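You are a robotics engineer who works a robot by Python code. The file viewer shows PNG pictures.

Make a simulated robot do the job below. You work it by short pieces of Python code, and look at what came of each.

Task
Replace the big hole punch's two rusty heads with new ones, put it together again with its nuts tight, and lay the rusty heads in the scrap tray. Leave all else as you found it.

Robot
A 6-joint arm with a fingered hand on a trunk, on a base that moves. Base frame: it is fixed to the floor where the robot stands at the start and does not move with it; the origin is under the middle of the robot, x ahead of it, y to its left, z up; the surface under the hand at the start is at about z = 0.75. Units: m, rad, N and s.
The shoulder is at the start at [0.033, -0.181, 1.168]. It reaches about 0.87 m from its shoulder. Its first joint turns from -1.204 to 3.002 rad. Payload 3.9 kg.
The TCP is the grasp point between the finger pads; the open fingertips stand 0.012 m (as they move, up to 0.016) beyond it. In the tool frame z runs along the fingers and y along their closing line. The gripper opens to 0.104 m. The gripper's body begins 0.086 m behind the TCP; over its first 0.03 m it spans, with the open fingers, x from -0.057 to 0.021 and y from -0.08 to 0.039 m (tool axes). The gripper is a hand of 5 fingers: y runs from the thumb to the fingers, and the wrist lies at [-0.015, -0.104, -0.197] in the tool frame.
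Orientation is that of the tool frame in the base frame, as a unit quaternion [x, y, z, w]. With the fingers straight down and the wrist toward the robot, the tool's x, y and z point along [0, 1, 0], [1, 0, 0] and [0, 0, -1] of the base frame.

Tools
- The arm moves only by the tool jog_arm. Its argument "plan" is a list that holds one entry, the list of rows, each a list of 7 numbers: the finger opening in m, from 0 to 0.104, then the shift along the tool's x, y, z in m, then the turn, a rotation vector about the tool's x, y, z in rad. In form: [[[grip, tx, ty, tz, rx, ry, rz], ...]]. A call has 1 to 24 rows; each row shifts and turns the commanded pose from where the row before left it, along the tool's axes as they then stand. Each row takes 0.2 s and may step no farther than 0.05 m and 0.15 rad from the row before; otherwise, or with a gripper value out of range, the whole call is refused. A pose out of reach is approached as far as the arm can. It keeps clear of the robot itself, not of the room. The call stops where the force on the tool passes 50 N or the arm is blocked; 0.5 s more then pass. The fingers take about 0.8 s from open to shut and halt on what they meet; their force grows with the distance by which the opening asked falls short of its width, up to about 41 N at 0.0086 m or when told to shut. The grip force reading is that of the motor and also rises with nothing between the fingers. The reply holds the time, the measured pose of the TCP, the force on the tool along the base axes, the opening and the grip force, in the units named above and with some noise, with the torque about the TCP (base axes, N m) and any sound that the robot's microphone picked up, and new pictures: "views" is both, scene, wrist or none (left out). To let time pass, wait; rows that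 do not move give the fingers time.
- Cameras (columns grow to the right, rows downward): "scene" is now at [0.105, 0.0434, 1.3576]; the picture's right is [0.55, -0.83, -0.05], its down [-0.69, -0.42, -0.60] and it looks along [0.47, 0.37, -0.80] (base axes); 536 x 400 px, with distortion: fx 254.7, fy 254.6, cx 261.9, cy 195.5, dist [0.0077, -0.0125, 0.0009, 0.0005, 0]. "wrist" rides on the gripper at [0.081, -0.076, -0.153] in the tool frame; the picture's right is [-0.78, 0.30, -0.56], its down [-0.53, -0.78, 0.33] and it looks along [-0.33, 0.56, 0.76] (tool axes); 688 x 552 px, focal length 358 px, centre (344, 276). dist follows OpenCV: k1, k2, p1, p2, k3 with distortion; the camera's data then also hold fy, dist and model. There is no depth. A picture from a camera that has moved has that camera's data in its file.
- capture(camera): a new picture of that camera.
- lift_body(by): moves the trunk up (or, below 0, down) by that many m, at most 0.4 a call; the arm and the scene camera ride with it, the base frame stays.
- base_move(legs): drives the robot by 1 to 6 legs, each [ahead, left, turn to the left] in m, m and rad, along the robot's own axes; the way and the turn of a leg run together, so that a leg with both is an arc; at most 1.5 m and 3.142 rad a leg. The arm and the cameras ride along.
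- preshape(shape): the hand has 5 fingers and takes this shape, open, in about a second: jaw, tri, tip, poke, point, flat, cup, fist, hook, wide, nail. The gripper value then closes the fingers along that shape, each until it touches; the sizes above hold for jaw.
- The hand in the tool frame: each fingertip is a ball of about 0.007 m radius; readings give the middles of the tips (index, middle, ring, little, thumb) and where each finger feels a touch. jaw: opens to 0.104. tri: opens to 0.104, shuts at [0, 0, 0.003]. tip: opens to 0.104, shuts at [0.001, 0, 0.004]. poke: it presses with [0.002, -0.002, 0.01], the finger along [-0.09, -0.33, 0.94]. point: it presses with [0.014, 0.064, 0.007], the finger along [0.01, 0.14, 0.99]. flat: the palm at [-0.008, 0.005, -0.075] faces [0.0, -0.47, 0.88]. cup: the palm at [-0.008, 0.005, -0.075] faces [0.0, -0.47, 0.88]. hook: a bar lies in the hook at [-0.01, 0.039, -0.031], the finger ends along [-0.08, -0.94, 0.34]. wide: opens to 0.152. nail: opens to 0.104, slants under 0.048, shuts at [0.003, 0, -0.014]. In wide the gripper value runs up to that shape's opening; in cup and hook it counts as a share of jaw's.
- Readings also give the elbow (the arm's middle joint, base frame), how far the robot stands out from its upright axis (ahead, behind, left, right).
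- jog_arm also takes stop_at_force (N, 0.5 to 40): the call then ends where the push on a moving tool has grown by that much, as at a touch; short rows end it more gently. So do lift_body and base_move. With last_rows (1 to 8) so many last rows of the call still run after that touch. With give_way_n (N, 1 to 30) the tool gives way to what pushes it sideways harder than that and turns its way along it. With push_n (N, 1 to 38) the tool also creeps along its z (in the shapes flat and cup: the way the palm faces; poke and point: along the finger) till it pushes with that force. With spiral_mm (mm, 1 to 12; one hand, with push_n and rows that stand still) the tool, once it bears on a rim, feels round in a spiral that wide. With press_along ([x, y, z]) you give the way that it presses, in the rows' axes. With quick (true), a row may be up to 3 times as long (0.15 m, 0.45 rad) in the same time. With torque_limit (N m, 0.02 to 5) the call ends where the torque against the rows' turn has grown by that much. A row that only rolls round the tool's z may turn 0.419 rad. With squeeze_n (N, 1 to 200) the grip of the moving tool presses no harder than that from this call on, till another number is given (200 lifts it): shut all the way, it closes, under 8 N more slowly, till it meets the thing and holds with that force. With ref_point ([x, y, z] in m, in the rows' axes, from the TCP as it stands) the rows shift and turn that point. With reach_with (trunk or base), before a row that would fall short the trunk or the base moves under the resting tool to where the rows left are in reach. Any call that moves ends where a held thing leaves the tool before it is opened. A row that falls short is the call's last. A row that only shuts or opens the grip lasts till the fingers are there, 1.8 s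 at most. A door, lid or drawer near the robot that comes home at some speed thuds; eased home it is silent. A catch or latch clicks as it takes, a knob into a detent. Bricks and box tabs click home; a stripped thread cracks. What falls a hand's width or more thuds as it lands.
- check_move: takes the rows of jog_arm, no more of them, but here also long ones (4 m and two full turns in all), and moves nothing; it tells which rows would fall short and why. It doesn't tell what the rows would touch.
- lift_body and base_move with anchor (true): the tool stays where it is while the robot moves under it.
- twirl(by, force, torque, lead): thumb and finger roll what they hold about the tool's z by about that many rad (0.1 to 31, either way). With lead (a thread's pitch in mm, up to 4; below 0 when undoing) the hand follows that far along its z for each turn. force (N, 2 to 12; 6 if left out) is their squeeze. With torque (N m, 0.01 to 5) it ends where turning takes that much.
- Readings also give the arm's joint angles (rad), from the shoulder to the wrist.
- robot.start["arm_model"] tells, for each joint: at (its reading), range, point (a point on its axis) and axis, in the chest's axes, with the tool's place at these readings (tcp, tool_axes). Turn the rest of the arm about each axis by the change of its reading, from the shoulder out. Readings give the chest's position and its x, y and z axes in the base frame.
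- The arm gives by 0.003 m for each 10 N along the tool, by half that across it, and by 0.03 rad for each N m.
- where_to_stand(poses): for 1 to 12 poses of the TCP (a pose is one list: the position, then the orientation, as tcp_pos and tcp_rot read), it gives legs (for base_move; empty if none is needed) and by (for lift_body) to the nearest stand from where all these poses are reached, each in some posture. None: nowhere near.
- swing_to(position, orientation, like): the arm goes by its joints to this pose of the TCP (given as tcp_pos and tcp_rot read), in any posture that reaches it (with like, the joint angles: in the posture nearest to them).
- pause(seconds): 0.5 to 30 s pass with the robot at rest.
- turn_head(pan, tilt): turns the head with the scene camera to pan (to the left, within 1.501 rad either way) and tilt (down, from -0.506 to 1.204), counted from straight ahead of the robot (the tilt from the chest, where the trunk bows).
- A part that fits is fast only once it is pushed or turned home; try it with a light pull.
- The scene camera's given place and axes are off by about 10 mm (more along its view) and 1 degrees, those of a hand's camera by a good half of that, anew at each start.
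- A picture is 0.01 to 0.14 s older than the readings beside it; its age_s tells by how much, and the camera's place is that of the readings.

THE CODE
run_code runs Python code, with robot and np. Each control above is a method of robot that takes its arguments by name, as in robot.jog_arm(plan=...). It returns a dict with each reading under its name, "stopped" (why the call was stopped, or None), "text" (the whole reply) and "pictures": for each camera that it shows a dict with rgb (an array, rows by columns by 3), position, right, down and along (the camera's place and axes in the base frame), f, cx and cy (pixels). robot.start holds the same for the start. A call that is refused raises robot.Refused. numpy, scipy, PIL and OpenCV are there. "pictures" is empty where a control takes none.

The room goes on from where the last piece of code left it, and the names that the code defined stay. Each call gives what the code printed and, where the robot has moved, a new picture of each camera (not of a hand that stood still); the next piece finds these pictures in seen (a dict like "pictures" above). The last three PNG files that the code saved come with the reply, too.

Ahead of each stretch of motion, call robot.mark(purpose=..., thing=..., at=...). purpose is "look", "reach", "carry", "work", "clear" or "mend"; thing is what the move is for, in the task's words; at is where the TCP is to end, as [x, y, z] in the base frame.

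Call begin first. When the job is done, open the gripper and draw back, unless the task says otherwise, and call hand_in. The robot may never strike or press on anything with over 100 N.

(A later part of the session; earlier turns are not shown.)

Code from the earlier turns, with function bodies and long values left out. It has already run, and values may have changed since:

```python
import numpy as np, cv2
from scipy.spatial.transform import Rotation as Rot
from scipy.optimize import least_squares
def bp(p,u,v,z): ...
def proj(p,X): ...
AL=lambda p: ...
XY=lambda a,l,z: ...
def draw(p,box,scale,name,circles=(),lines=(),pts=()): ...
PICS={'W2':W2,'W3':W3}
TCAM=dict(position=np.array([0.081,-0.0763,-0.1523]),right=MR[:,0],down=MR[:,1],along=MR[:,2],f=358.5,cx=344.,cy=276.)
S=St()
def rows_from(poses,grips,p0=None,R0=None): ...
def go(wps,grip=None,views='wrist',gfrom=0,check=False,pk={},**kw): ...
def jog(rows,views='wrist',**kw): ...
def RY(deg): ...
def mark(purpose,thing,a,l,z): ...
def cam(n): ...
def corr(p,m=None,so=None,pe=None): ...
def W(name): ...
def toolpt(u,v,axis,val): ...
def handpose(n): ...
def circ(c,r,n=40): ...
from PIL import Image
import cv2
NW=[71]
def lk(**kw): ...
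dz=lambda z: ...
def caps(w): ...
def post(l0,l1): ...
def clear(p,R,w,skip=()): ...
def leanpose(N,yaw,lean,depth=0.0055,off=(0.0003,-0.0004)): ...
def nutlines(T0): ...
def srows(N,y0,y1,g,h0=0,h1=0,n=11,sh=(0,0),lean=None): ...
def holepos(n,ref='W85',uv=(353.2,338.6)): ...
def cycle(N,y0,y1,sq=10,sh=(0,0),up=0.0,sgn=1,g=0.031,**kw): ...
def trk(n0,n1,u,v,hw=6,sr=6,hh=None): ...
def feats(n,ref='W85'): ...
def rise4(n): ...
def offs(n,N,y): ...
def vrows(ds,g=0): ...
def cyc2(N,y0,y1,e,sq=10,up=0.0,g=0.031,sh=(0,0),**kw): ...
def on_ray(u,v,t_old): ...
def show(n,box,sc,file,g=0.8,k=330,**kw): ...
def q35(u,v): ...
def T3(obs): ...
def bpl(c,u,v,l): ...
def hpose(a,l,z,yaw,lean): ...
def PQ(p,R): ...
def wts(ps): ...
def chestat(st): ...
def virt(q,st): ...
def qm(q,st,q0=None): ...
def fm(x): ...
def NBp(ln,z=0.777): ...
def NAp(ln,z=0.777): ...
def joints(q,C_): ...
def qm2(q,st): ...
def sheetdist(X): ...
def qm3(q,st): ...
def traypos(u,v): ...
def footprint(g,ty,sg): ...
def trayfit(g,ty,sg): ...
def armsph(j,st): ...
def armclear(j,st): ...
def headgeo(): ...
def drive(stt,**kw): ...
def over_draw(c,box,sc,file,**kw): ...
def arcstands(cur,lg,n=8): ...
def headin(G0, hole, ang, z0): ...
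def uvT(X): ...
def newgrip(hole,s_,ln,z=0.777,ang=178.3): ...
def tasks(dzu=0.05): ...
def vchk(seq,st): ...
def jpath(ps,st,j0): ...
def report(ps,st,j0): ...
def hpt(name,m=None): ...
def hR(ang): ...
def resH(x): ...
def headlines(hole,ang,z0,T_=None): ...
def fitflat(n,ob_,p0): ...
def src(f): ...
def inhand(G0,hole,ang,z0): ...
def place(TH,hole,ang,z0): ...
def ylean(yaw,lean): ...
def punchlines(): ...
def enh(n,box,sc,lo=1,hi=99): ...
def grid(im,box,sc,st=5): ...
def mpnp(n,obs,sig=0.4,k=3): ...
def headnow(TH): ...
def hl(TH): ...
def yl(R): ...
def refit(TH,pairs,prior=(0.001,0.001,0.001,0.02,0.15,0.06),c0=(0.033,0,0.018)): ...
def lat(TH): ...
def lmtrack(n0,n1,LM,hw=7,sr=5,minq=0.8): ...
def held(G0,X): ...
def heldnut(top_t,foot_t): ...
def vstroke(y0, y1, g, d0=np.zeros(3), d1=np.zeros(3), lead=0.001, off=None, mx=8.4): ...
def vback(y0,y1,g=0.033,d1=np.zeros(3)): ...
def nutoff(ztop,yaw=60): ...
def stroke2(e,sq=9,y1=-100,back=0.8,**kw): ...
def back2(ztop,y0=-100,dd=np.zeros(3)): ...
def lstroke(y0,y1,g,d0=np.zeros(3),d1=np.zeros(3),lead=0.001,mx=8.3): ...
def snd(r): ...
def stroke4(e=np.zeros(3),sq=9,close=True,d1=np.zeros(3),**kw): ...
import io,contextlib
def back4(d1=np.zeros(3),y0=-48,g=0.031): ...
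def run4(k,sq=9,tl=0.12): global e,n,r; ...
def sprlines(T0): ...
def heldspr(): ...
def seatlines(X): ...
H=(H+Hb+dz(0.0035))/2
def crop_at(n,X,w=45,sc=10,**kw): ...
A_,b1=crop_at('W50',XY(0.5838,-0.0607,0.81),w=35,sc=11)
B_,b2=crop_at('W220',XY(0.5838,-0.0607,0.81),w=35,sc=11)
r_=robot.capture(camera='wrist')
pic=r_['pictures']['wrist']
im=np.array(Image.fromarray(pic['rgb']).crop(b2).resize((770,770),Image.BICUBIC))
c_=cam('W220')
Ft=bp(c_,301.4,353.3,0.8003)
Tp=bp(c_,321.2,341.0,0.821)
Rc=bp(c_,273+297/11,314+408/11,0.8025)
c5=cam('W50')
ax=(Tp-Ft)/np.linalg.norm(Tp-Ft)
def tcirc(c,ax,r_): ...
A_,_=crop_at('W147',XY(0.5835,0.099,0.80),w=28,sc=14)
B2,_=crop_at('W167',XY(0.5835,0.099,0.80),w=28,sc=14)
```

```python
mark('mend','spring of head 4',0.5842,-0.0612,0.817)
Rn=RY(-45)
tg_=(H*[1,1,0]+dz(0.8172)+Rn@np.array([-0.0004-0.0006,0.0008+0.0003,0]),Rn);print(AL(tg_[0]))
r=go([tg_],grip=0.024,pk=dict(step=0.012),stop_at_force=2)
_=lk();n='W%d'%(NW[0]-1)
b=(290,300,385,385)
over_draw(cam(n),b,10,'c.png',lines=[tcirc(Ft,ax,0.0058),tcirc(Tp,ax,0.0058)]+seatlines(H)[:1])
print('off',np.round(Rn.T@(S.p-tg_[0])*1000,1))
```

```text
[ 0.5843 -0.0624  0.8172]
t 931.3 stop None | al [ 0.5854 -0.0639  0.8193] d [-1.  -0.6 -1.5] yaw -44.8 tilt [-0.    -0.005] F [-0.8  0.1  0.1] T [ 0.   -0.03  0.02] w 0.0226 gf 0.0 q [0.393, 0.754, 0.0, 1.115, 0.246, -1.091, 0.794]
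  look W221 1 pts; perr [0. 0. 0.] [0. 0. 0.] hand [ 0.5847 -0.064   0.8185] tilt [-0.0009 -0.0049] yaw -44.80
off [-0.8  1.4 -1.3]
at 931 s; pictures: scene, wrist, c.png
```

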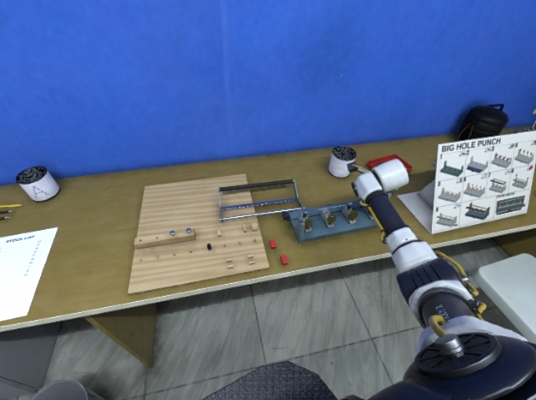

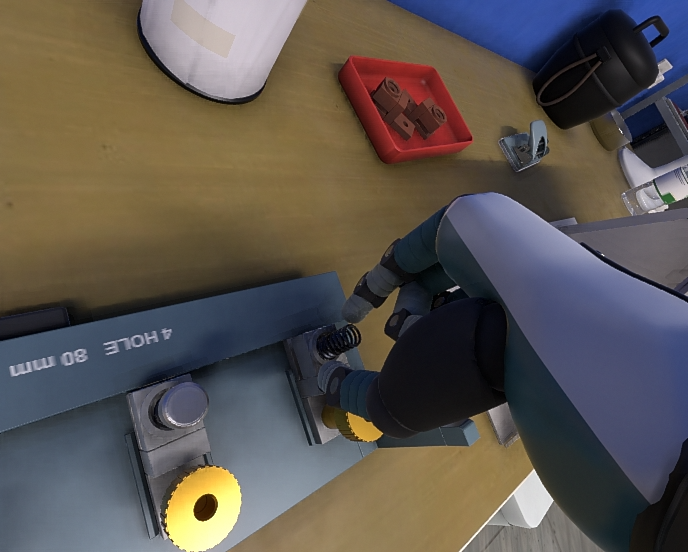

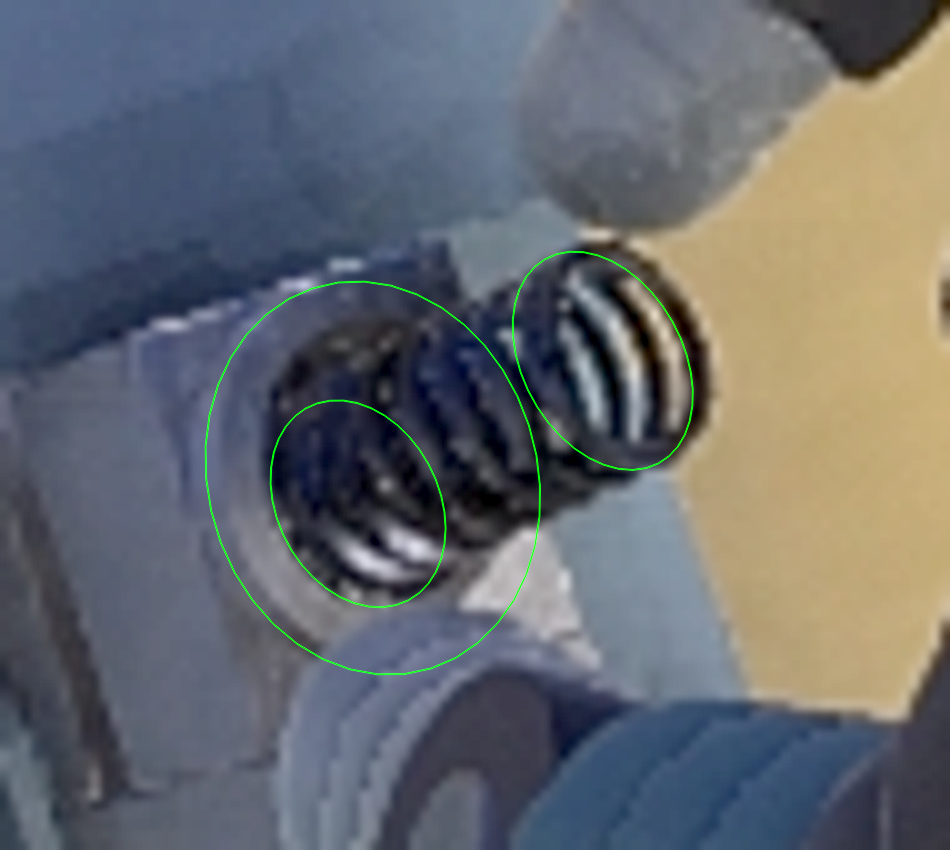

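```python
c8=cam('W218')
LS4={k:bp(c8,*v) for k,v in dict(nut3=(196,497,0.816),pin3=(179,405,0.829),hole=(137,345,0.7795),t80=(75,360,0.7795),ledge=(324,280,0.7795),tab3=(146,527,0.776),seam3=(160,440,0.799),railend=(277,374,0.777),post=(446,420,0.844),clip=(70,316,0.772),speck=(16,217,0.75)).items()}
def loc(n,ref,LM,**kw):
    with contextlib.redirect_stdout(io.StringIO()):
        o=lmtrack(ref,n,LM,hw=7,sr=6,minq=0.85)
    print(list(o),end=' ')
    S.p,S.R=mpnp(n,[(LM[k],o[k]) for k in o],k=1.5)
for k in ['W219','W220','W221']: loc(k,'W218',LS4)
r=jog([[0,0,0,0,0,0,0]],squeeze_n=5)
_=lk();n='W%d'%(NW[0]-1);loc(n,'W218',LS4)
over_draw(cam(n),b,10,'c.png',lines=sprlines(H+dz(0.018))+seatlines(H)[:1])
Image.fromarray(grid(enh(n,b,10),b,10)).save('b.png')
```

```text
['nut3', 'hole', 't80', 'ledge', 'tab3', 'seam3', 'railend', 'post', 'clip'] res [[0.3, -0.3], [-0.2, 0.2], [-0.3, 0.3], [0.2, 0.2], [-0.4, 0.0], [3.5, -1.3], [-0.1, 0.1], [0.0, 0.1], [-0.1, -0.1]] hand [ 0.5821 -0.0621  0.8177] yaw -44.80 tilt [-0.0024 -0.0012]
['nut3', 'hole', 't80', 'ledge', 'tab3', 'seam3', 'railend', 'clip', 'speck'] res [[-0.4, 0.2], [0.0, -0.0], [0.0, -0.0], [-0.2, 0.1], [0.0, 0.1], [0.5, -0.2], [-0.0, -0.0], [0.1, 0.1], [-0.1, -0.1]] hand [ 0.5818 -0.0614  0.8494] yaw -44.80 tilt [-0.0008 -0.0039]
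['nut3', 'hole', 't80', 'ledge', 'seam3', 'railend', 'clip'] res [[0.5, -0.0], [0.1, 0.1], [0.0, 0.1], [0.0, 0.1], [-0.7, 0.4], [-1.0, -3.1], [0.1, -0.3]] hand [ 0.5847 -0.0632  0.8182] yaw -44.72 tilt [-0.0002 -0.0043]
t 932.4 stop None | al [ 0.5853 -0.064   0.8193] d [-1.1 -0.6 -1.6] yaw -44.8 tilt [-0.    -0.005] F [-0.8  0.3  0.4] T [ 0.05 -0.01 -0.01] w 0.0087 gf 4.7 q [0.393, 0.754, 0.0, 1.115, 0.246, -1.091, 0.794]
   > mean force: [0.08, 0.21, 0.27]
   > touch: [[0.0002, 0.0037, 0.0036], -, -, -, [0.0011, -0.0082, 0.0031]]
  look W222 1 pts; perr [0. 0. 0.] [0. 0. 0.] hand [ 0.5846 -0.0641  0.8184] tilt [-0.001  -0.0048] yaw -44.80
['nut3', 'hole', 't80', 'ledge', 'seam3', 'railend', 'post', 'clip'] res [[0.7, -0.7], [0.0, 0.1], [0.1, 0.1], [-0.1, -0.1], [-2.4, 0.9], [0.1, 0.2], [0.0, 0.1], [-0.1, -0.5]] hand [ 0.5844 -0.0632  0.8184] yaw -44.81 tilt [-0.0007 -0.0033]
at 932 s; pictures: scene, wrist, c.png, b.png
```

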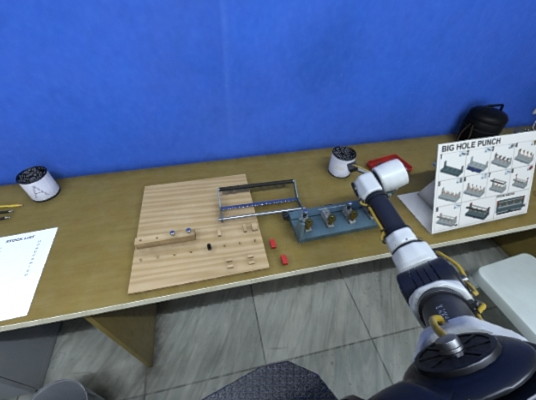

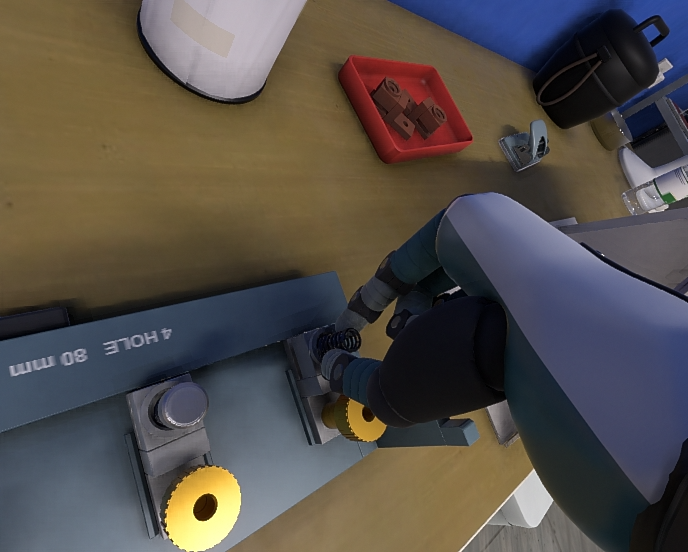

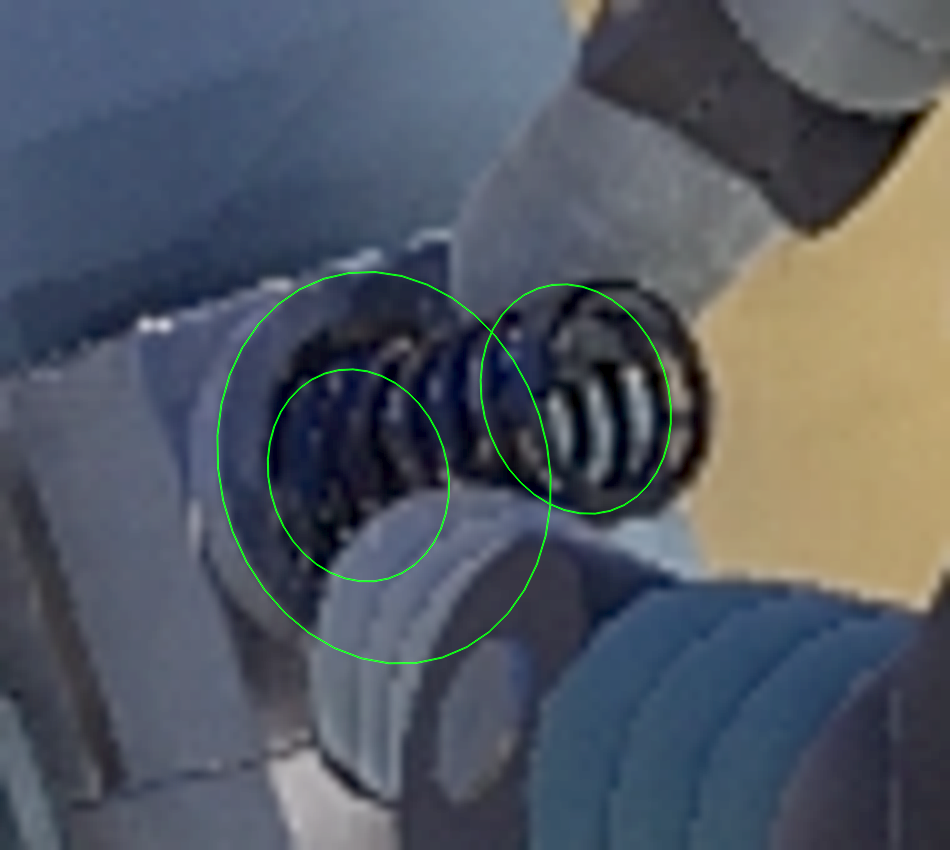

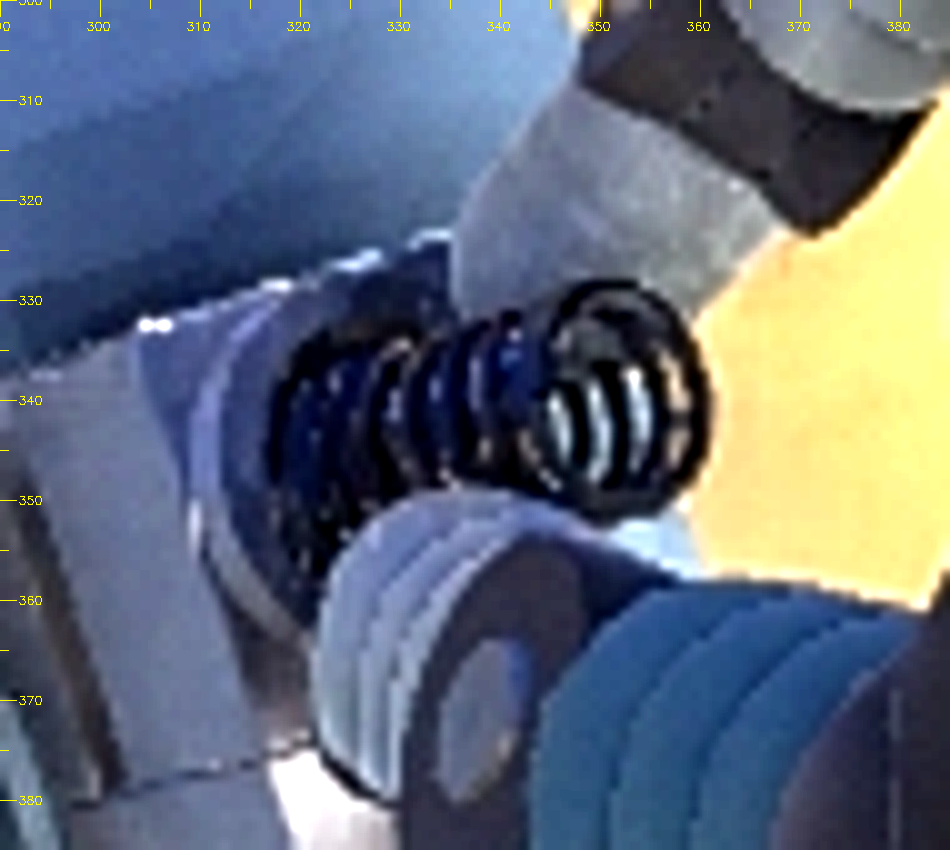

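```python
c_=cam(n)
for zt_ in (0.8205,0.8215,0.8225):
    Tq=bp(c_,352.0,340.3,zt_);Fq=bp(c_,326.3,346.2,zt_-0.021)
    print(zt_,'top-H',np.round(RY(-45).T@(Tq-H)*1000,1)[:2],'foot-H',np.round(RY(-45).T@(Fq-H)*1000,1)[:2],'pinch in tool',np.round(S.R.T@(Tq+(Fq-Tq)*((zt_-0.815)/0.021)-S.p)*1000,1))
# same for the picture of the original seating
c_=cam('W52');print('W52 top in tool',np.round(toolpt(350.8,339.5,2,0.8169-0.8205)*1000,1))
Image.fromarray(np.hstack([grid(enh('W52',b,8),b,8),grid(enh(n,b,8),b,8)])).save('b.png')
```

```text
0.8205 top-H [-2.4  1. ] foot-H [0.  0.7] pinch in tool [-0.3 -0.8  3.4]
0.8215 top-H [-1.9  0.5] foot-H [0.5 0.3] pinch in tool [ 0.4 -1.3  3.4]
0.8225 top-H [-1.3 -0.1] foot-H [ 1.  -0.2] pinch in tool [ 1.  -1.8  3.4]
W52 top in tool [ 0.7 -1.5 -3.6]
at 932 s; pictures: b.png
```

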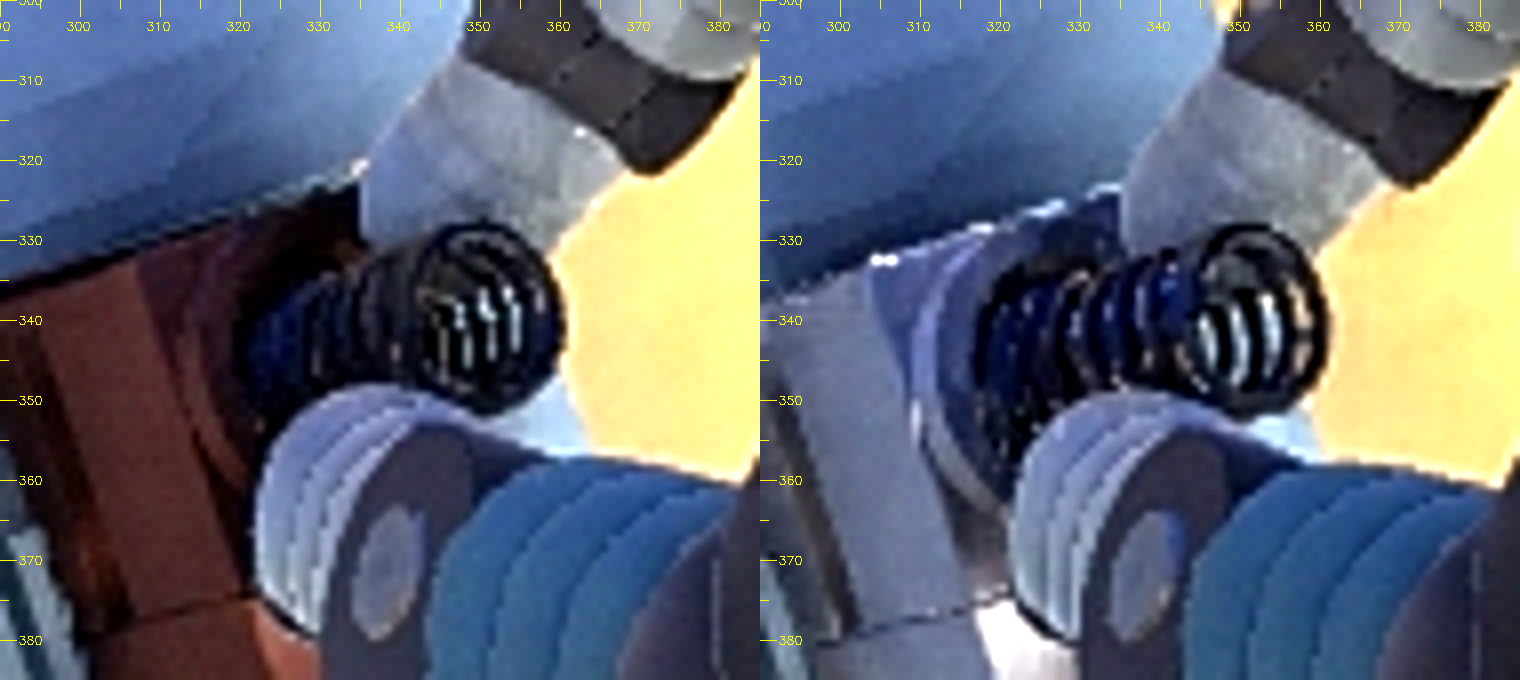

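```python
pv=np.array([0.0006,-0.0022,0.0034]);Pw=S.p+S.R@pv;R0=S.R.copy()
ps=[]
for t,zz in ((0.3,0.0001),(0.7,0),(1,-0.0003),(1,-0.0009)):
    R=R0@Rot.from_rotvec([0,-np.radians(6.3)*t,0]).as_matrix();ps.append((Pw+dz(zz)-R@pv,R))
r=jog(rows_from(ps,[0]*len(ps)),stop_at_force=2)
_=lk();n='W%d'%(NW[0]-1);loc(n,'W218',LS4)
over_draw(cam(n),b,10,'c.png',lines=sprlines(H+dz(0.018))+seatlines(H)[:1])
Image.fromarray(grid(enh(n,b,10),b,10)).save('b.png')
```

```text
t 933.4 stop None | al [ 0.5852 -0.063   0.8182] d [-0.6 -1.  -0.7] yaw -44.8 tilt [-0.078 -0.074] F [-0.2  0.4  1.7] T [ 0.04 -0.01  0.04] w 0.0041 gf 5.0 q [0.466, 0.7, 0.0, 1.049, 0.124, -1.145, 0.737]
   > touch: [[0.0003, 0.004, 0.0038], -, -, -, [0.001, -0.0075, 0.0036]]
  look W223 2 pts; perr [0. 0. 0.] [0. 0. 0.] hand [ 0.5851 -0.0635  0.8177] tilt [-0.077  -0.0745] yaw -44.80
['hole', 't80', 'ledge', 'seam3', 'railend', 'clip'] res [[-0.5, 0.3], [-0.6, 0.3], [0.1, 0.0], [1.4, -0.5], [-0.1, 0.4], [0.2, -0.4]] hand [ 0.585  -0.0629  0.8181] yaw -44.80 tilt [-0.0772 -0.0736]
at 933 s; pictures: scene, wrist, c.png, b.png
```

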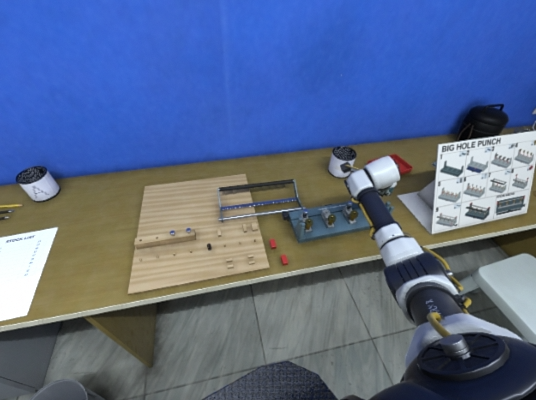

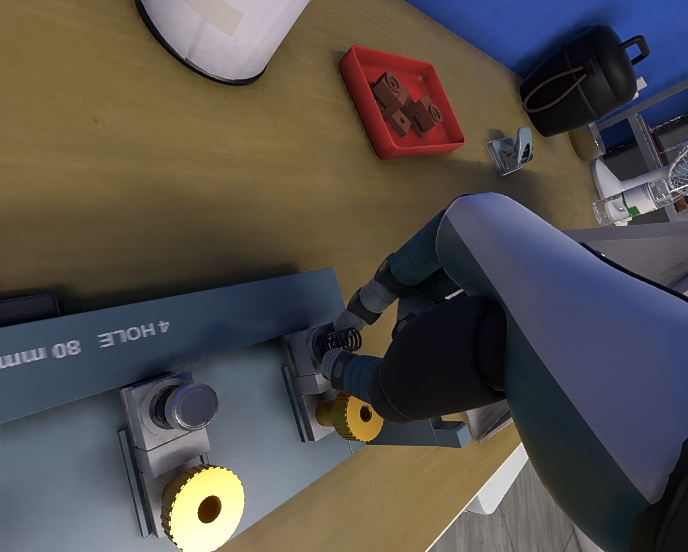

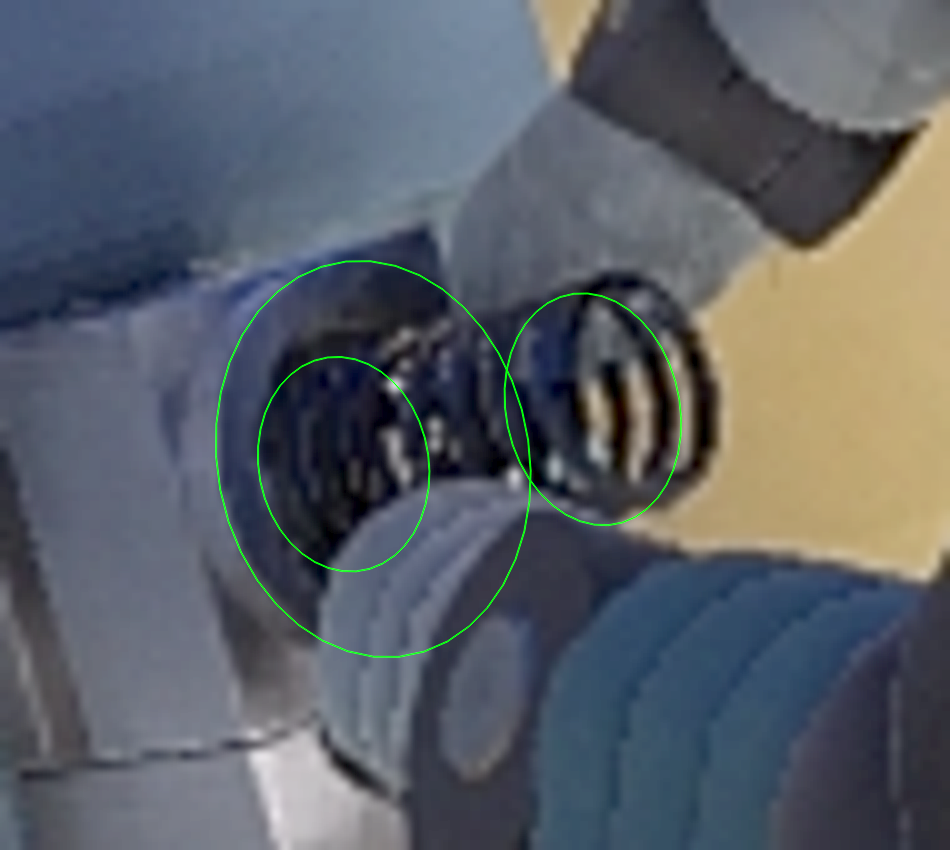

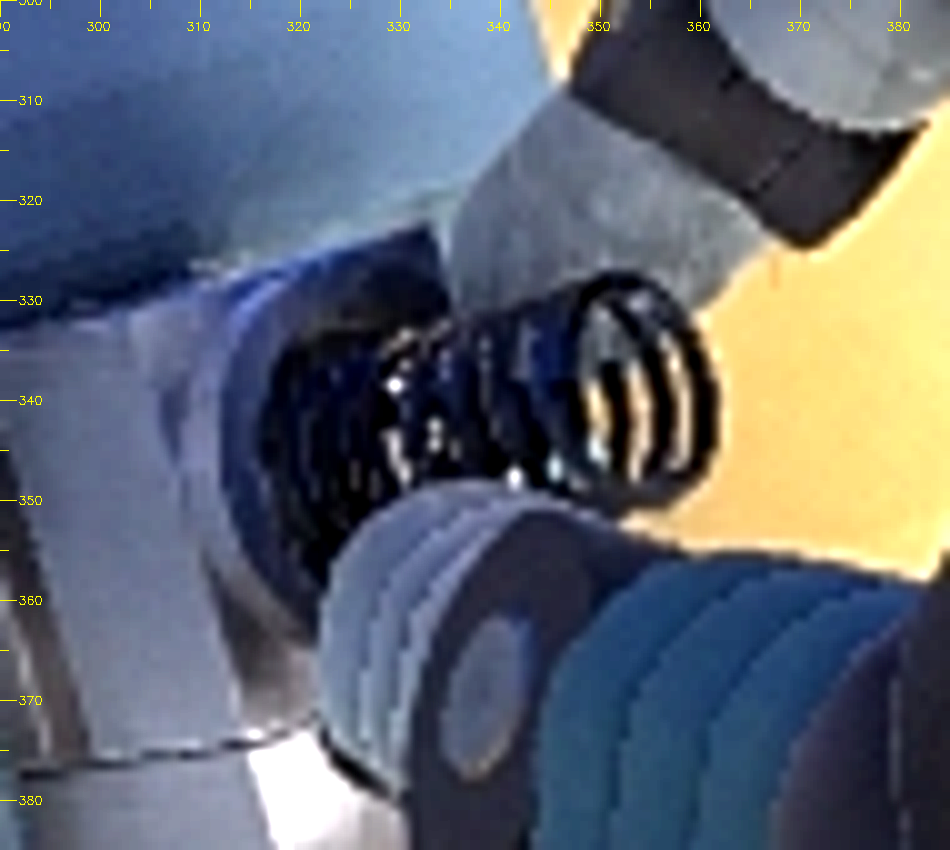

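```python
keepS=(S.p.copy(),S.R.copy())
LS4b={k:v for k,v in LS4.items() if k not in('railend','seam3')}
for k in ['W50','W51','W52','W53']:
    print(k,AL(handpose(k)[0]));loc(k,'W218',LS4b)
S.p,S.R=keepS
def ringfit(n,X0,r_,z,arcs=None):
    pass
ims=[]
for k in ['W53','W218']:
    A_,_=crop_at(k,XY(0.5838,-0.0607,0.80),w=28,sc=14,lines=[circ(H,0.0105),circ(H,0.0076),circ(H-dz(0.0035),0.0033)]);ims.append(A_)
Image.fromarray(np.hstack(ims)).save('a.png')
ims=[]
for k in ['W51','W52']:
    A_,_=crop_at(k,XY(0.5838,-0.0607,0.81),w=32,sc=12,lines=[circ(H,0.0105)]+sprlines(H+dz(0.018)));ims.append(A_)
Image.fromarray(np.hstack(ims)).save('b.png')
print(PICS['W52']['r']['text'].split('touch')[1][:80]);print(PICS['W53']['r']['text'].split('touch')[1][:80])
```

```text
W50 [ 0.583  -0.0618  0.8421]
['nut3', 'hole', 't80', 'ledge', 'tab3', 'clip', 'speck'] res [[-0.1, 0.0], [-0.0, 0.0], [0.1, 0.0], [-0.1, -0.2], [0.0, 0.1], [0.2, 0.1], [-0.1, -0.2]] hand [ 0.583  -0.0619  0.842 ] yaw -44.99 tilt [ 0.0004 -0.0014]
W51 [ 0.5832 -0.0622  0.817 ]
['nut3', 'hole', 't80', 'ledge', 'tab3', 'clip'] res [[0.5, -0.1], [-0.2, 0.1], [-0.1, 0.2], [-0.1, -0.1], [-0.3, -0.0], [0.1, -0.1]] hand [ 0.5834 -0.0615  0.817 ] yaw -44.97 tilt [-0.0007 -0.0008]
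W52 [ 0.5833 -0.0623  0.8169]
['nut3', 'hole', 't80', 'ledge', 'tab3', 'post', 'clip'] res [[0.4, -0.0], [-0.0, 0.2], [0.0, 0.2], [-0.2, 0.0], [-0.1, -0.1], [0.0, 0.1], [-0.1, -0.4]] hand [ 0.5833 -0.0617  0.8168] yaw -45.00 tilt [-0.0001  0.0001]
W53 [ 0.5838 -0.0619  0.8511]
['nut3', 'hole', 't80', 'ledge', 'tab3', 'clip', 'speck'] res [[-0.0, 0.1], [0.1, 0.2], [0.1, 0.1], [-5.1, -5.1], [-0.0, 0.2], [-0.0, -0.1], [0.2, -0.2]] hand [ 0.5838 -0.062   0.851 ] yaw -44.98 tilt [-0.0002 -0.0013]
: [[0.0021, 0.0057, 0.0036], -, -, -, [0.0018, -0.0081, 0.0025]]
joint angles: [
: [[0.0007, 0.0035, 0.0038], -, -, -, [0.002, -0.0077, 0.0024]]
joint angles: [0
at 933 s; pictures: a.png, b.png
```

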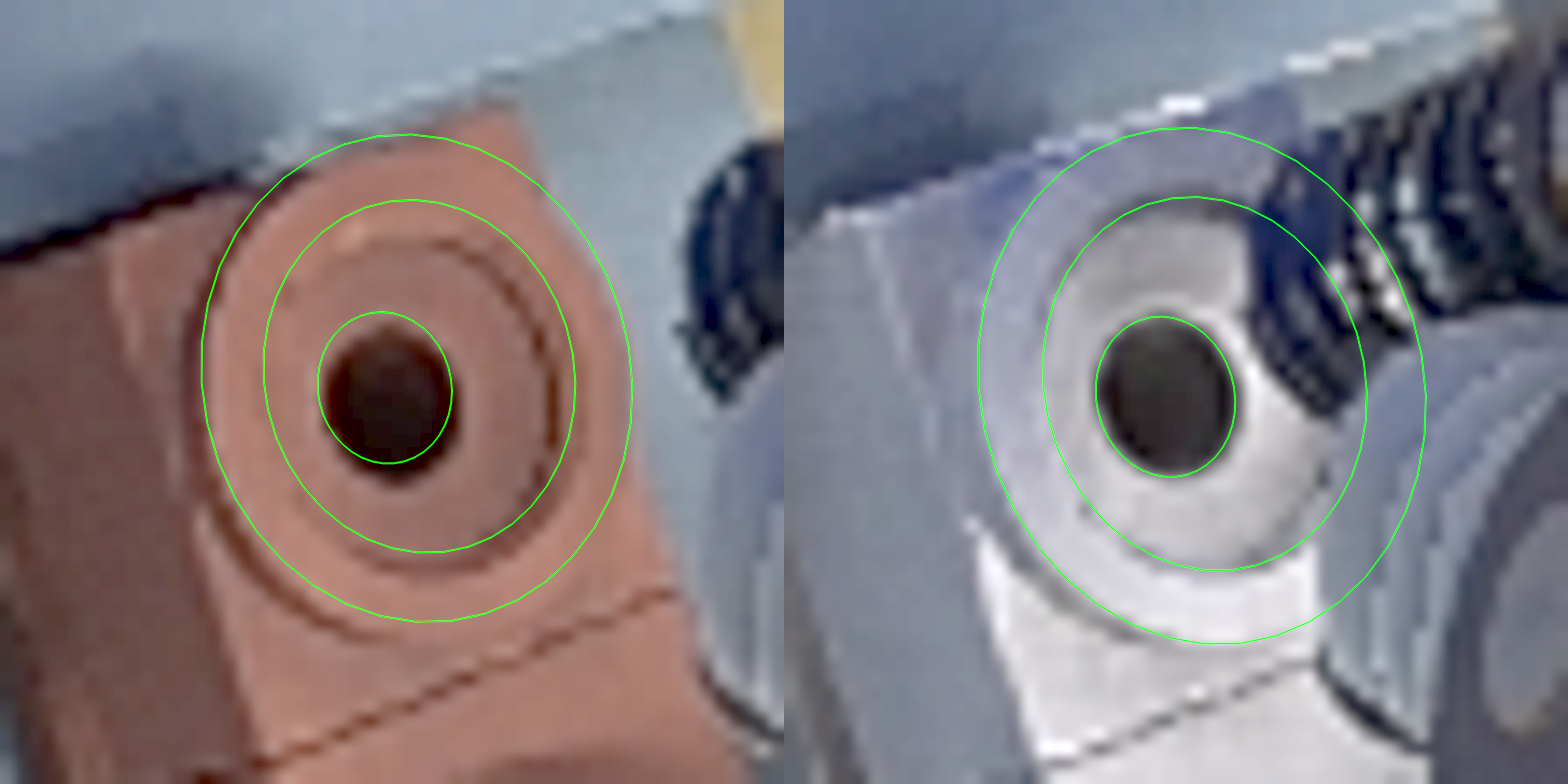

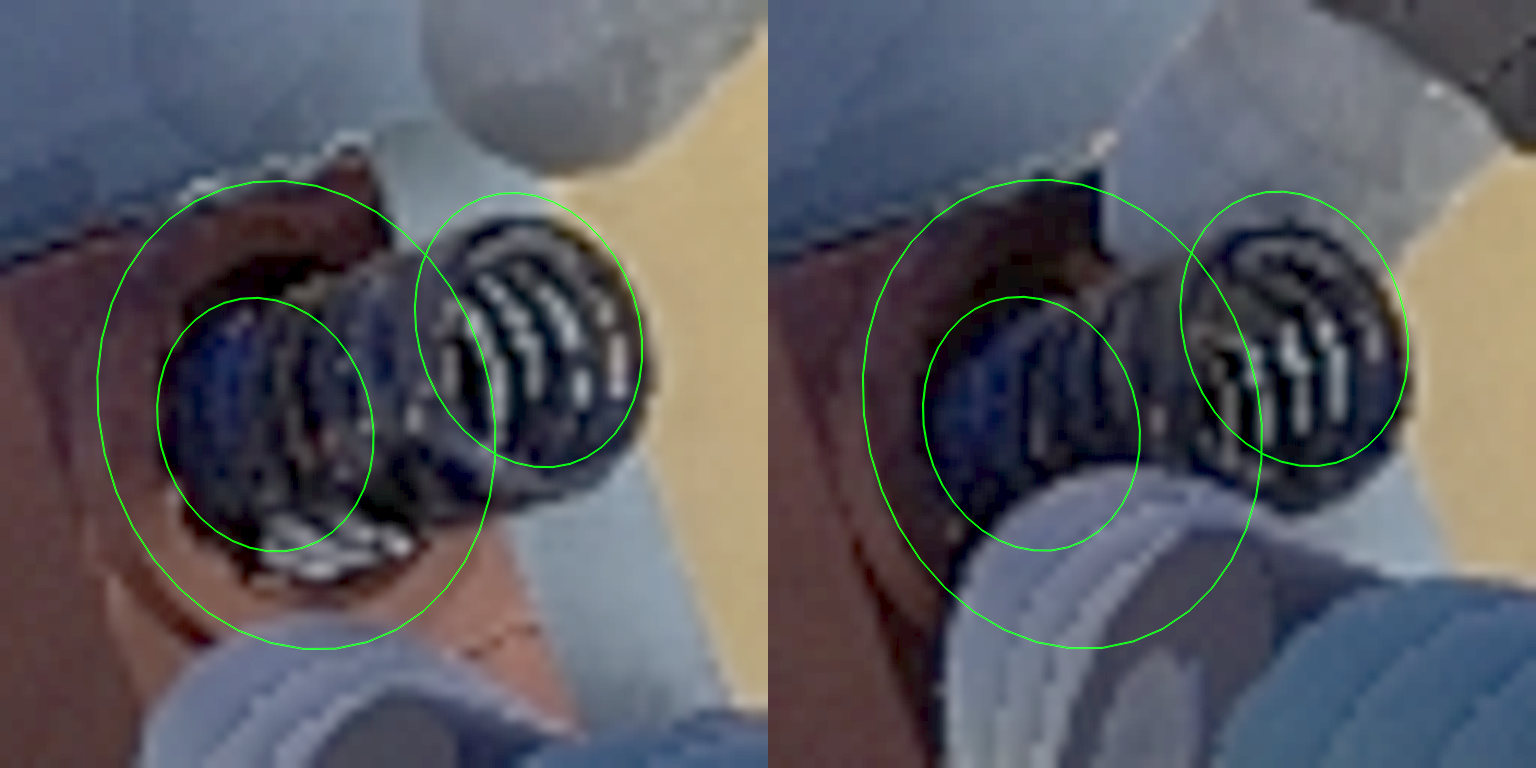

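```python
r=jog(vrows([0.002,0.003])+[[0,0,0,0,0,0,0]],squeeze_n=11)
_=lk();n='W%d'%(NW[0]-1);loc(n,'W218',LS4b);print(r['fingertips'][0],r['fingertips'][4])
b=(295,310,375,375)
over_draw(cam(n),b,12,'c.png',lines=sprlines(H+dz(0.018+0.005))+seatlines(H)[:2])
Image.fromarray(grid(enh(n,b,12,0.5,75),b,12)).save('b.png')
```

```text
t 934.4 stop None | al [ 0.5853 -0.0637  0.8232] d [-1.8  0.6 -0.7] yaw -44.8 tilt [-0.076 -0.075] F [-0.1 -0.3 -0.1] T [-0.01 -0.02  0.  ] w 0.0027 gf 11.0 q [0.463, 0.707, 0.0, 1.065, 0.129, -1.157, 0.738]
   > touch: [[-0.0001, 0.0052, 0.0037], -, -, -, [0.0004, -0.0073, 0.0036]]
  look W224 2 pts; perr [0. 0. 0.] [0. 0. 0.] hand [ 0.5848 -0.0635  0.8224] tilt [-0.0772 -0.0746] yaw -44.81
['hole', 't80', 'ledge', 'tab3', 'clip'] res [[-0.1, 0.1], [-0.2, 0.2], [0.1, -0.2], [-0.3, -0.0], [0.8, -0.0]] hand [ 0.5844 -0.0627  0.822 ] yaw -44.84 tilt [-0.0769 -0.0755]
[0.0004, 0.0085, 0.0045] [0.0005, -0.0115, 0.0032]
at 934 s; pictures: scene, wrist, c.png, b.png
```

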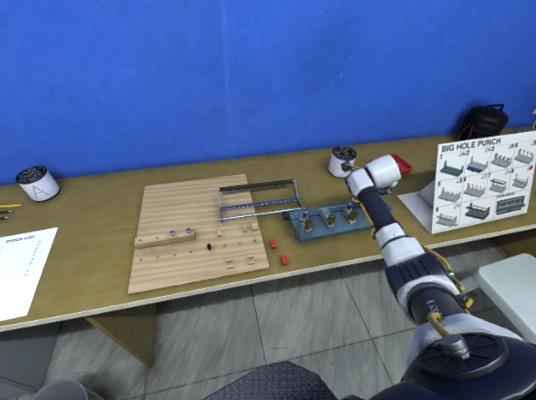

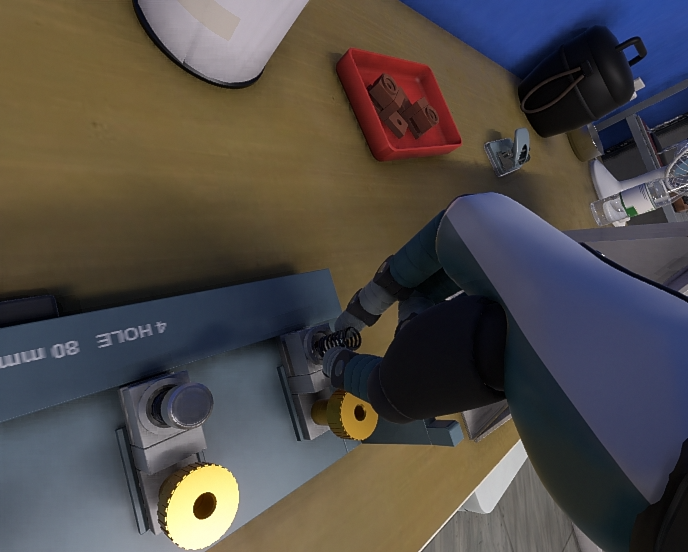

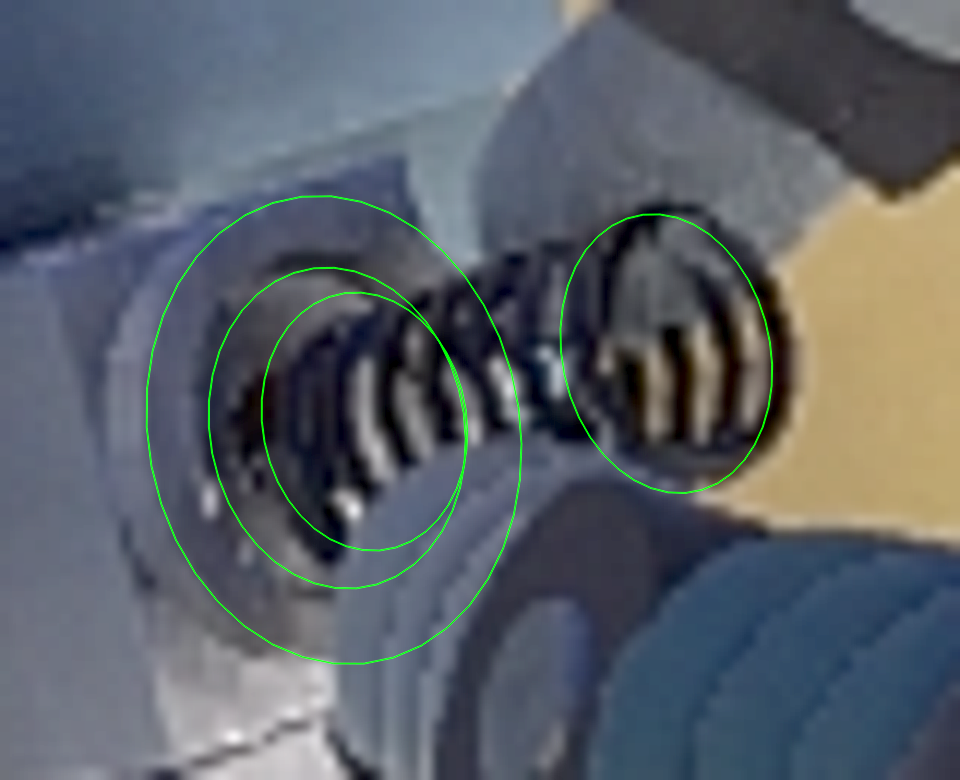

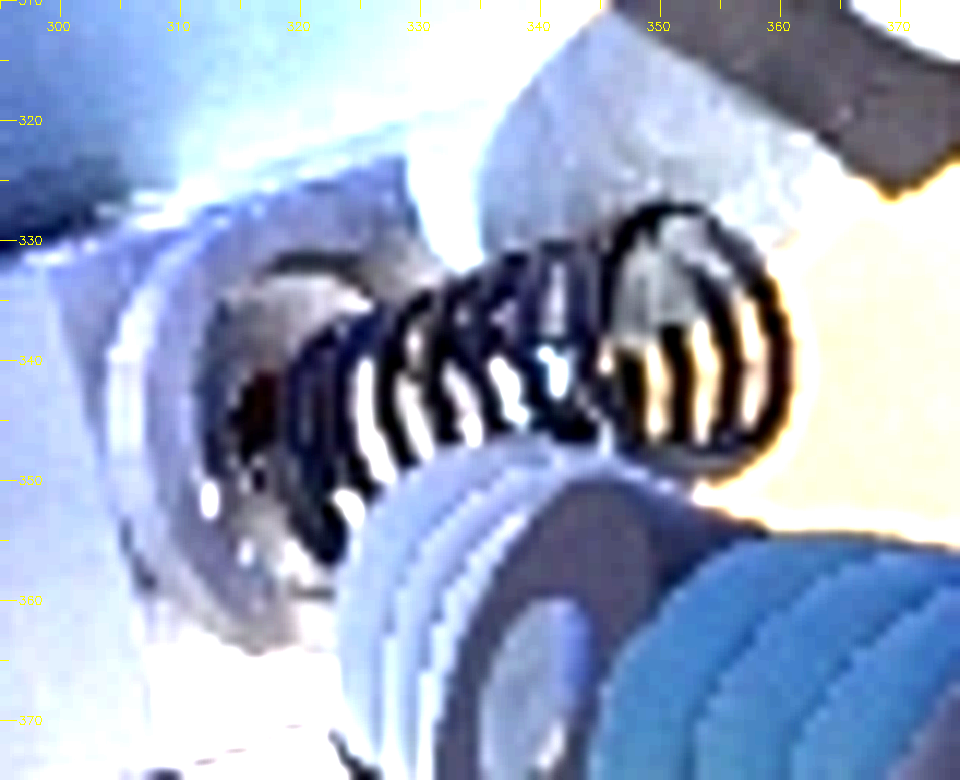

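```python
from scipy.spatial import ConvexHull
def cyl_hull(c,F,ax,r_,L):
    P_=np.array(tcirc(F,ax,r_)+tcirc(F+ax*L,ax,r_));U=proj(c,P_);h=ConvexHull(U);return h.equations
def sdist(eq,pts): return (pts@eq[:,:2].T+eq[:,2]).max(1)
def sil(n,box,thr):
    g=cv2.resize(PICS[n]['rgb'][box[1]:box[3],box[0]:box[2]].astype(np.float32).mean(2),None,fx=10,fy=10,interpolation=cv2.INTER_CUBIC)
    m=(g<thr).astype(np.uint8);cs,_=cv2.findContours(m,cv2.RETR_EXTERNAL,cv2.CHAIN_APPROX_NONE);c_=max(cs,key=cv2.contourArea)[:,0]
    return (c_+0.5)/10+box[:2]
for k,box in [('W215',(315,320,365,358)),('W215',(275,236,324,282)),('W169',(238,138,293,184)),('W169',(209,38,266,92))]:
    g=PICS[k]['rgb'][box[1]:box[3],box[0]:box[2]].mean(2);thr=(np.percentile(g,90)+np.percentile(g,10))/2
    pts=sil(k,box,thr)[::8];c_=cam(k);F0=bp(c_,*pts.mean(0),0.769)
    fn=lambda x:sdist(cyl_hull(c_,np.array([x[0],x[1],0.7585]),np.array([0,0,1.]),x[2],x[3]),pts)
    s_=least_squares(fn,[F0[0],F0[1],0.006,0.021],x_scale=0.001,loss='soft_l1',f_scale=0.3);print(k,AL([s_.x[0],s_.x[1],0]),s_.x[2:].round(5),np.std(s_.fun).round(2))
```

```text
W215 [0.5555 0.454  0.    ] [0.0061 0.0197] 0.79
W215 [0.5574 0.5005 0.    ] [0.007  0.0182] 1.68
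W169 [0.5558 0.4537 0.    ] [0.0063 0.0206] 2.06
W169 [0.557  0.5007 0.    ] [0.0061 0.021 ] 1.93
at 934 s; pictures: none, as the robot has not moved
```

```python
def sil(n,box,fr=0.42):
    g=cv2.resize(PICS[n]['rgb'][box[1]:box[3],box[0]:box[2],0].astype(np.float32),None,fx=10,fy=10,interpolation=cv2.INTER_CUBIC)
    thr=np.percentile(g,8)+fr*(np.percentile(g,62)-np.percentile(g,8))
    m=cv2.morphologyEx((g<thr).astype(np.uint8),cv2.MORPH_CLOSE,np.ones((35,35),np.uint8));cs,_=cv2.findContours(m,cv2.RETR_EXTERNAL,cv2.CHAIN_APPROX_NONE);c_=max(cs,key=cv2.contourArea)
    h=cv2.convexHull(c_)[:,0].astype(float);h=np.vstack([h,h[:1]]);d=np.r_[0,np.cumsum(np.linalg.norm(np.diff(h,axis=0),axis=1))];t=np.linspace(0,d[-1],80)
    return (np.c_[np.interp(t,d,h[:,0]),np.interp(t,d,h[:,1])]+0.5)/10+box[:2]
ims=[]
for k,box in [('W215',(315,320,365,358)),('W215',(275,236,324,282)),('W169',(238,138,293,184)),('W169',(209,38,266,92)),('W214',(293,334,338,370))]:
    pts=sil(k,box);c_=cam(k);F0=bp(c_,*pts.mean(0),0.769)
    fn=lambda x:sdist(cyl_hull(c_,np.array([x[0],x[1],0.7585]),np.array([0,0,1.]),x[2],x[3]),pts)
    s_=least_squares(fn,[F0[0],F0[1],0.006,0.021],x_scale=0.001,loss='soft_l1',f_scale=0.3);print(k,AL([s_.x[0],s_.x[1],0]),s_.x[2:].round(5),np.std(s_.fun).round(2))
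def fitspr(pts,pinch,r_=0.0059,L=0.0212,z0=0.018,sp=(0.0006,0.0004)):
    tc=corr(TCAM);pts=np.array(pts)
    def get(x):
        ax=np.array([x[3],x[4],-1.]);ax/=np.linalg.norm(ax);return x[:3],ax
    def fn(x):
        F,ax=get(x);q=F+ax*((0.0035-F[2])/ax[2])
        return np.r_[sdist(cyl_hull(tc,F,ax,r_,L),pts)/0.4,(q[0]-pinch[0])/sp[0],(q[1]-pinch[1])/sp[1],x[3:]/0.3]
    s_=least_squares(fn,[pinch[0],pinch[1],z0,0,0],x_scale=[.001,.001,.001,.05,.05]);F,ax=get(s_.x)
    J=s_.jac;sd=np.sqrt(np.diag(np.linalg.inv(J.T@J)))
    print('foot tool',(F*1000).round(1),'ax',ax.round(3),'sd',(sd*[1000,1000,1000,57,57]).round(1),'res',(np.std(s_.fun[:-4])*0.4).round(2));return F,ax
p224=[(350.4,326.8),(361.25,340.0),(353.75,350.0),(358.75,331.7),(359.2,346.7),(318.1,345.0),(320.4,338.75),(319.6,352.5),(322.9,357.1),(324.6,336.1),(331.7,333.3),(340,330.2)]
Fs,axs=fitspr(p224,(0.0002,-0.0012))
def sprnow(Fs,axs):
    Fw=S.p+S.R@Fs;aw=S.R@axs;print('foot-H (x,y,down)',np.round(RY(-45).T@(Fw-H)*1000,1),'z',Fw[2].round(4),'tilt (x,y) deg',np.round(np.degrees((RY(-45).T@aw)[:2]),1));return Fw,aw
Fw,aw=sprnow(Fs,axs)
over_draw(cam(n),b,12,'c.png',lines=[tcirc(Fw,aw,0.0059),tcirc(Fw+aw*0.0212,aw,0.0059)])
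```

```text
W215 [0.5548 0.4542 0.    ] [0.006  0.0206] 0.28
W215 [0.5567 0.5008 0.    ] [0.0064 0.0196] 0.86
W169 [0.5561 0.4538 0.    ] [0.0064 0.0203] 0.73
W169 [0.5574 0.5009 0.    ] [0.0062 0.0207] 0.52
W214 [0.5551 0.4538 0.    ] [0.006  0.0201] 0.19
foot tool [ 1.8 -2.2 17.4] ax [-0.082  0.091 -0.993] sd [0.3 0.3 0.5 0.9 0.9] res 0.23
foot-H (x,y,down) [-1.2 -0.8 -2.1] z 0.8046 tilt (x,y) deg [1.5 5.3]
at 934 s; pictures: c.png
```

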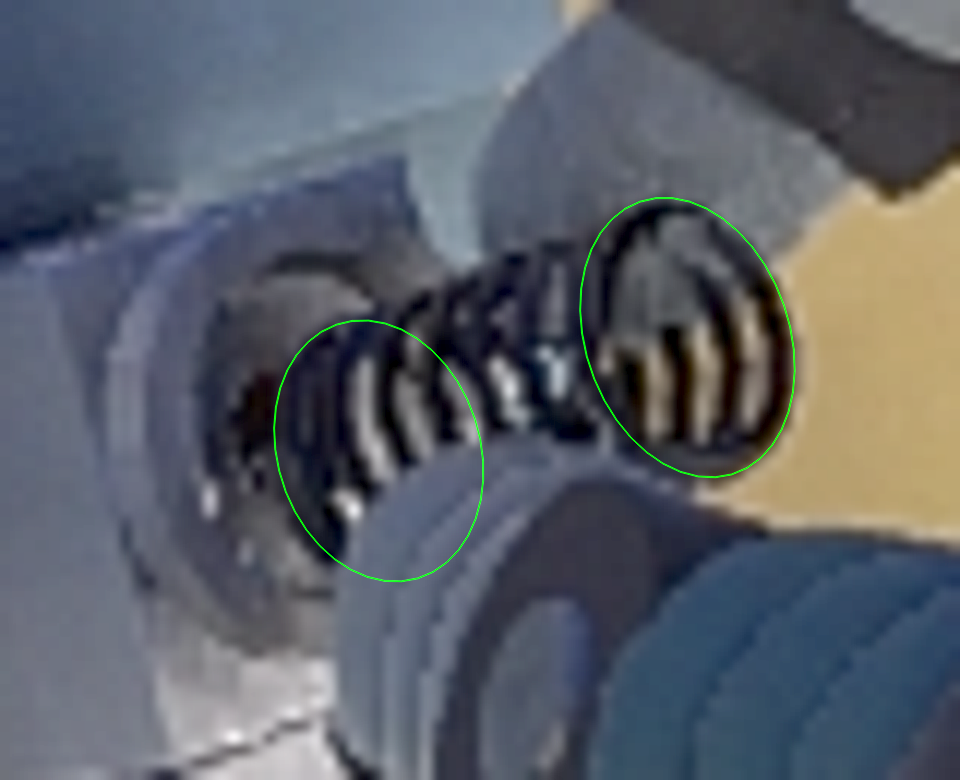

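```python
Fs,axs=fitspr(p224,(0.0002,-0.0012),r_=0.006,L=0.0204)
Fw,aw=sprnow(Fs,axs)
# the ring in this picture, from points on its outer and inner top edges
c_=cam(n)
def fitring(c_,outer,inner,X0,z=None):
    def fn(x):
        Xc=np.array([x[0],x[1],X0[2] if z is None else z]);res=[]
        for pts,r_ in ((outer,x[2]),(inner,x[3])):
            for u,v in pts: res.append((np.linalg.norm((bp(c_,u,v,Xc[2])-Xc)[:2])-r_)/0.0002)
        return np.r_[res,(x[2]-0.0104)/0.0003,(x[3]-0.0076)/0.0003]
    s_=least_squares(fn,[X0[0],X0[1],0.0104,0.0076],x_scale=0.001);return np.array([s_.x[0],s_.x[1],X0[2] if z is None else z]),s_.x[2:],np.std(s_.fun)
f12=lambda L_:[(295+u/12,310+v/12) for u,v in L_]
Hn,rr,sd=fitring(c_,f12([(148,400),(165,300),(215,225),(300,190),(380,205),(165,530),(215,610)]),f12([(203,410),(215,320),(260,265),(320,252),(375,275),(215,490)]),H)
print(AL(Hn),rr,sd,np.round(RY(-45).T@(Hn-H)*1000,1))
over_draw(cam(n),b,12,'c.png',lines=[tcirc(Fw,aw,0.006),tcirc(Fw+aw*0.0204,aw,0.006),circ(Hn,rr[0]),circ(Hn,rr[1])])
```

```text
foot tool [ 2.  -2.6 16.8] ax [-0.103  0.12  -0.987] sd [0.3 0.3 0.5 1.1 1.1] res 0.27
foot-H (x,y,down) [-1.  -1.2 -2.6] z 0.8051 tilt (x,y) deg [0.3 6.9]
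[ 0.5844 -0.0608  0.8025] [0.0106 0.0076] 1.0542109882382575 [0.2 0.1 0. ]
at 934 s; pictures: c.png
```

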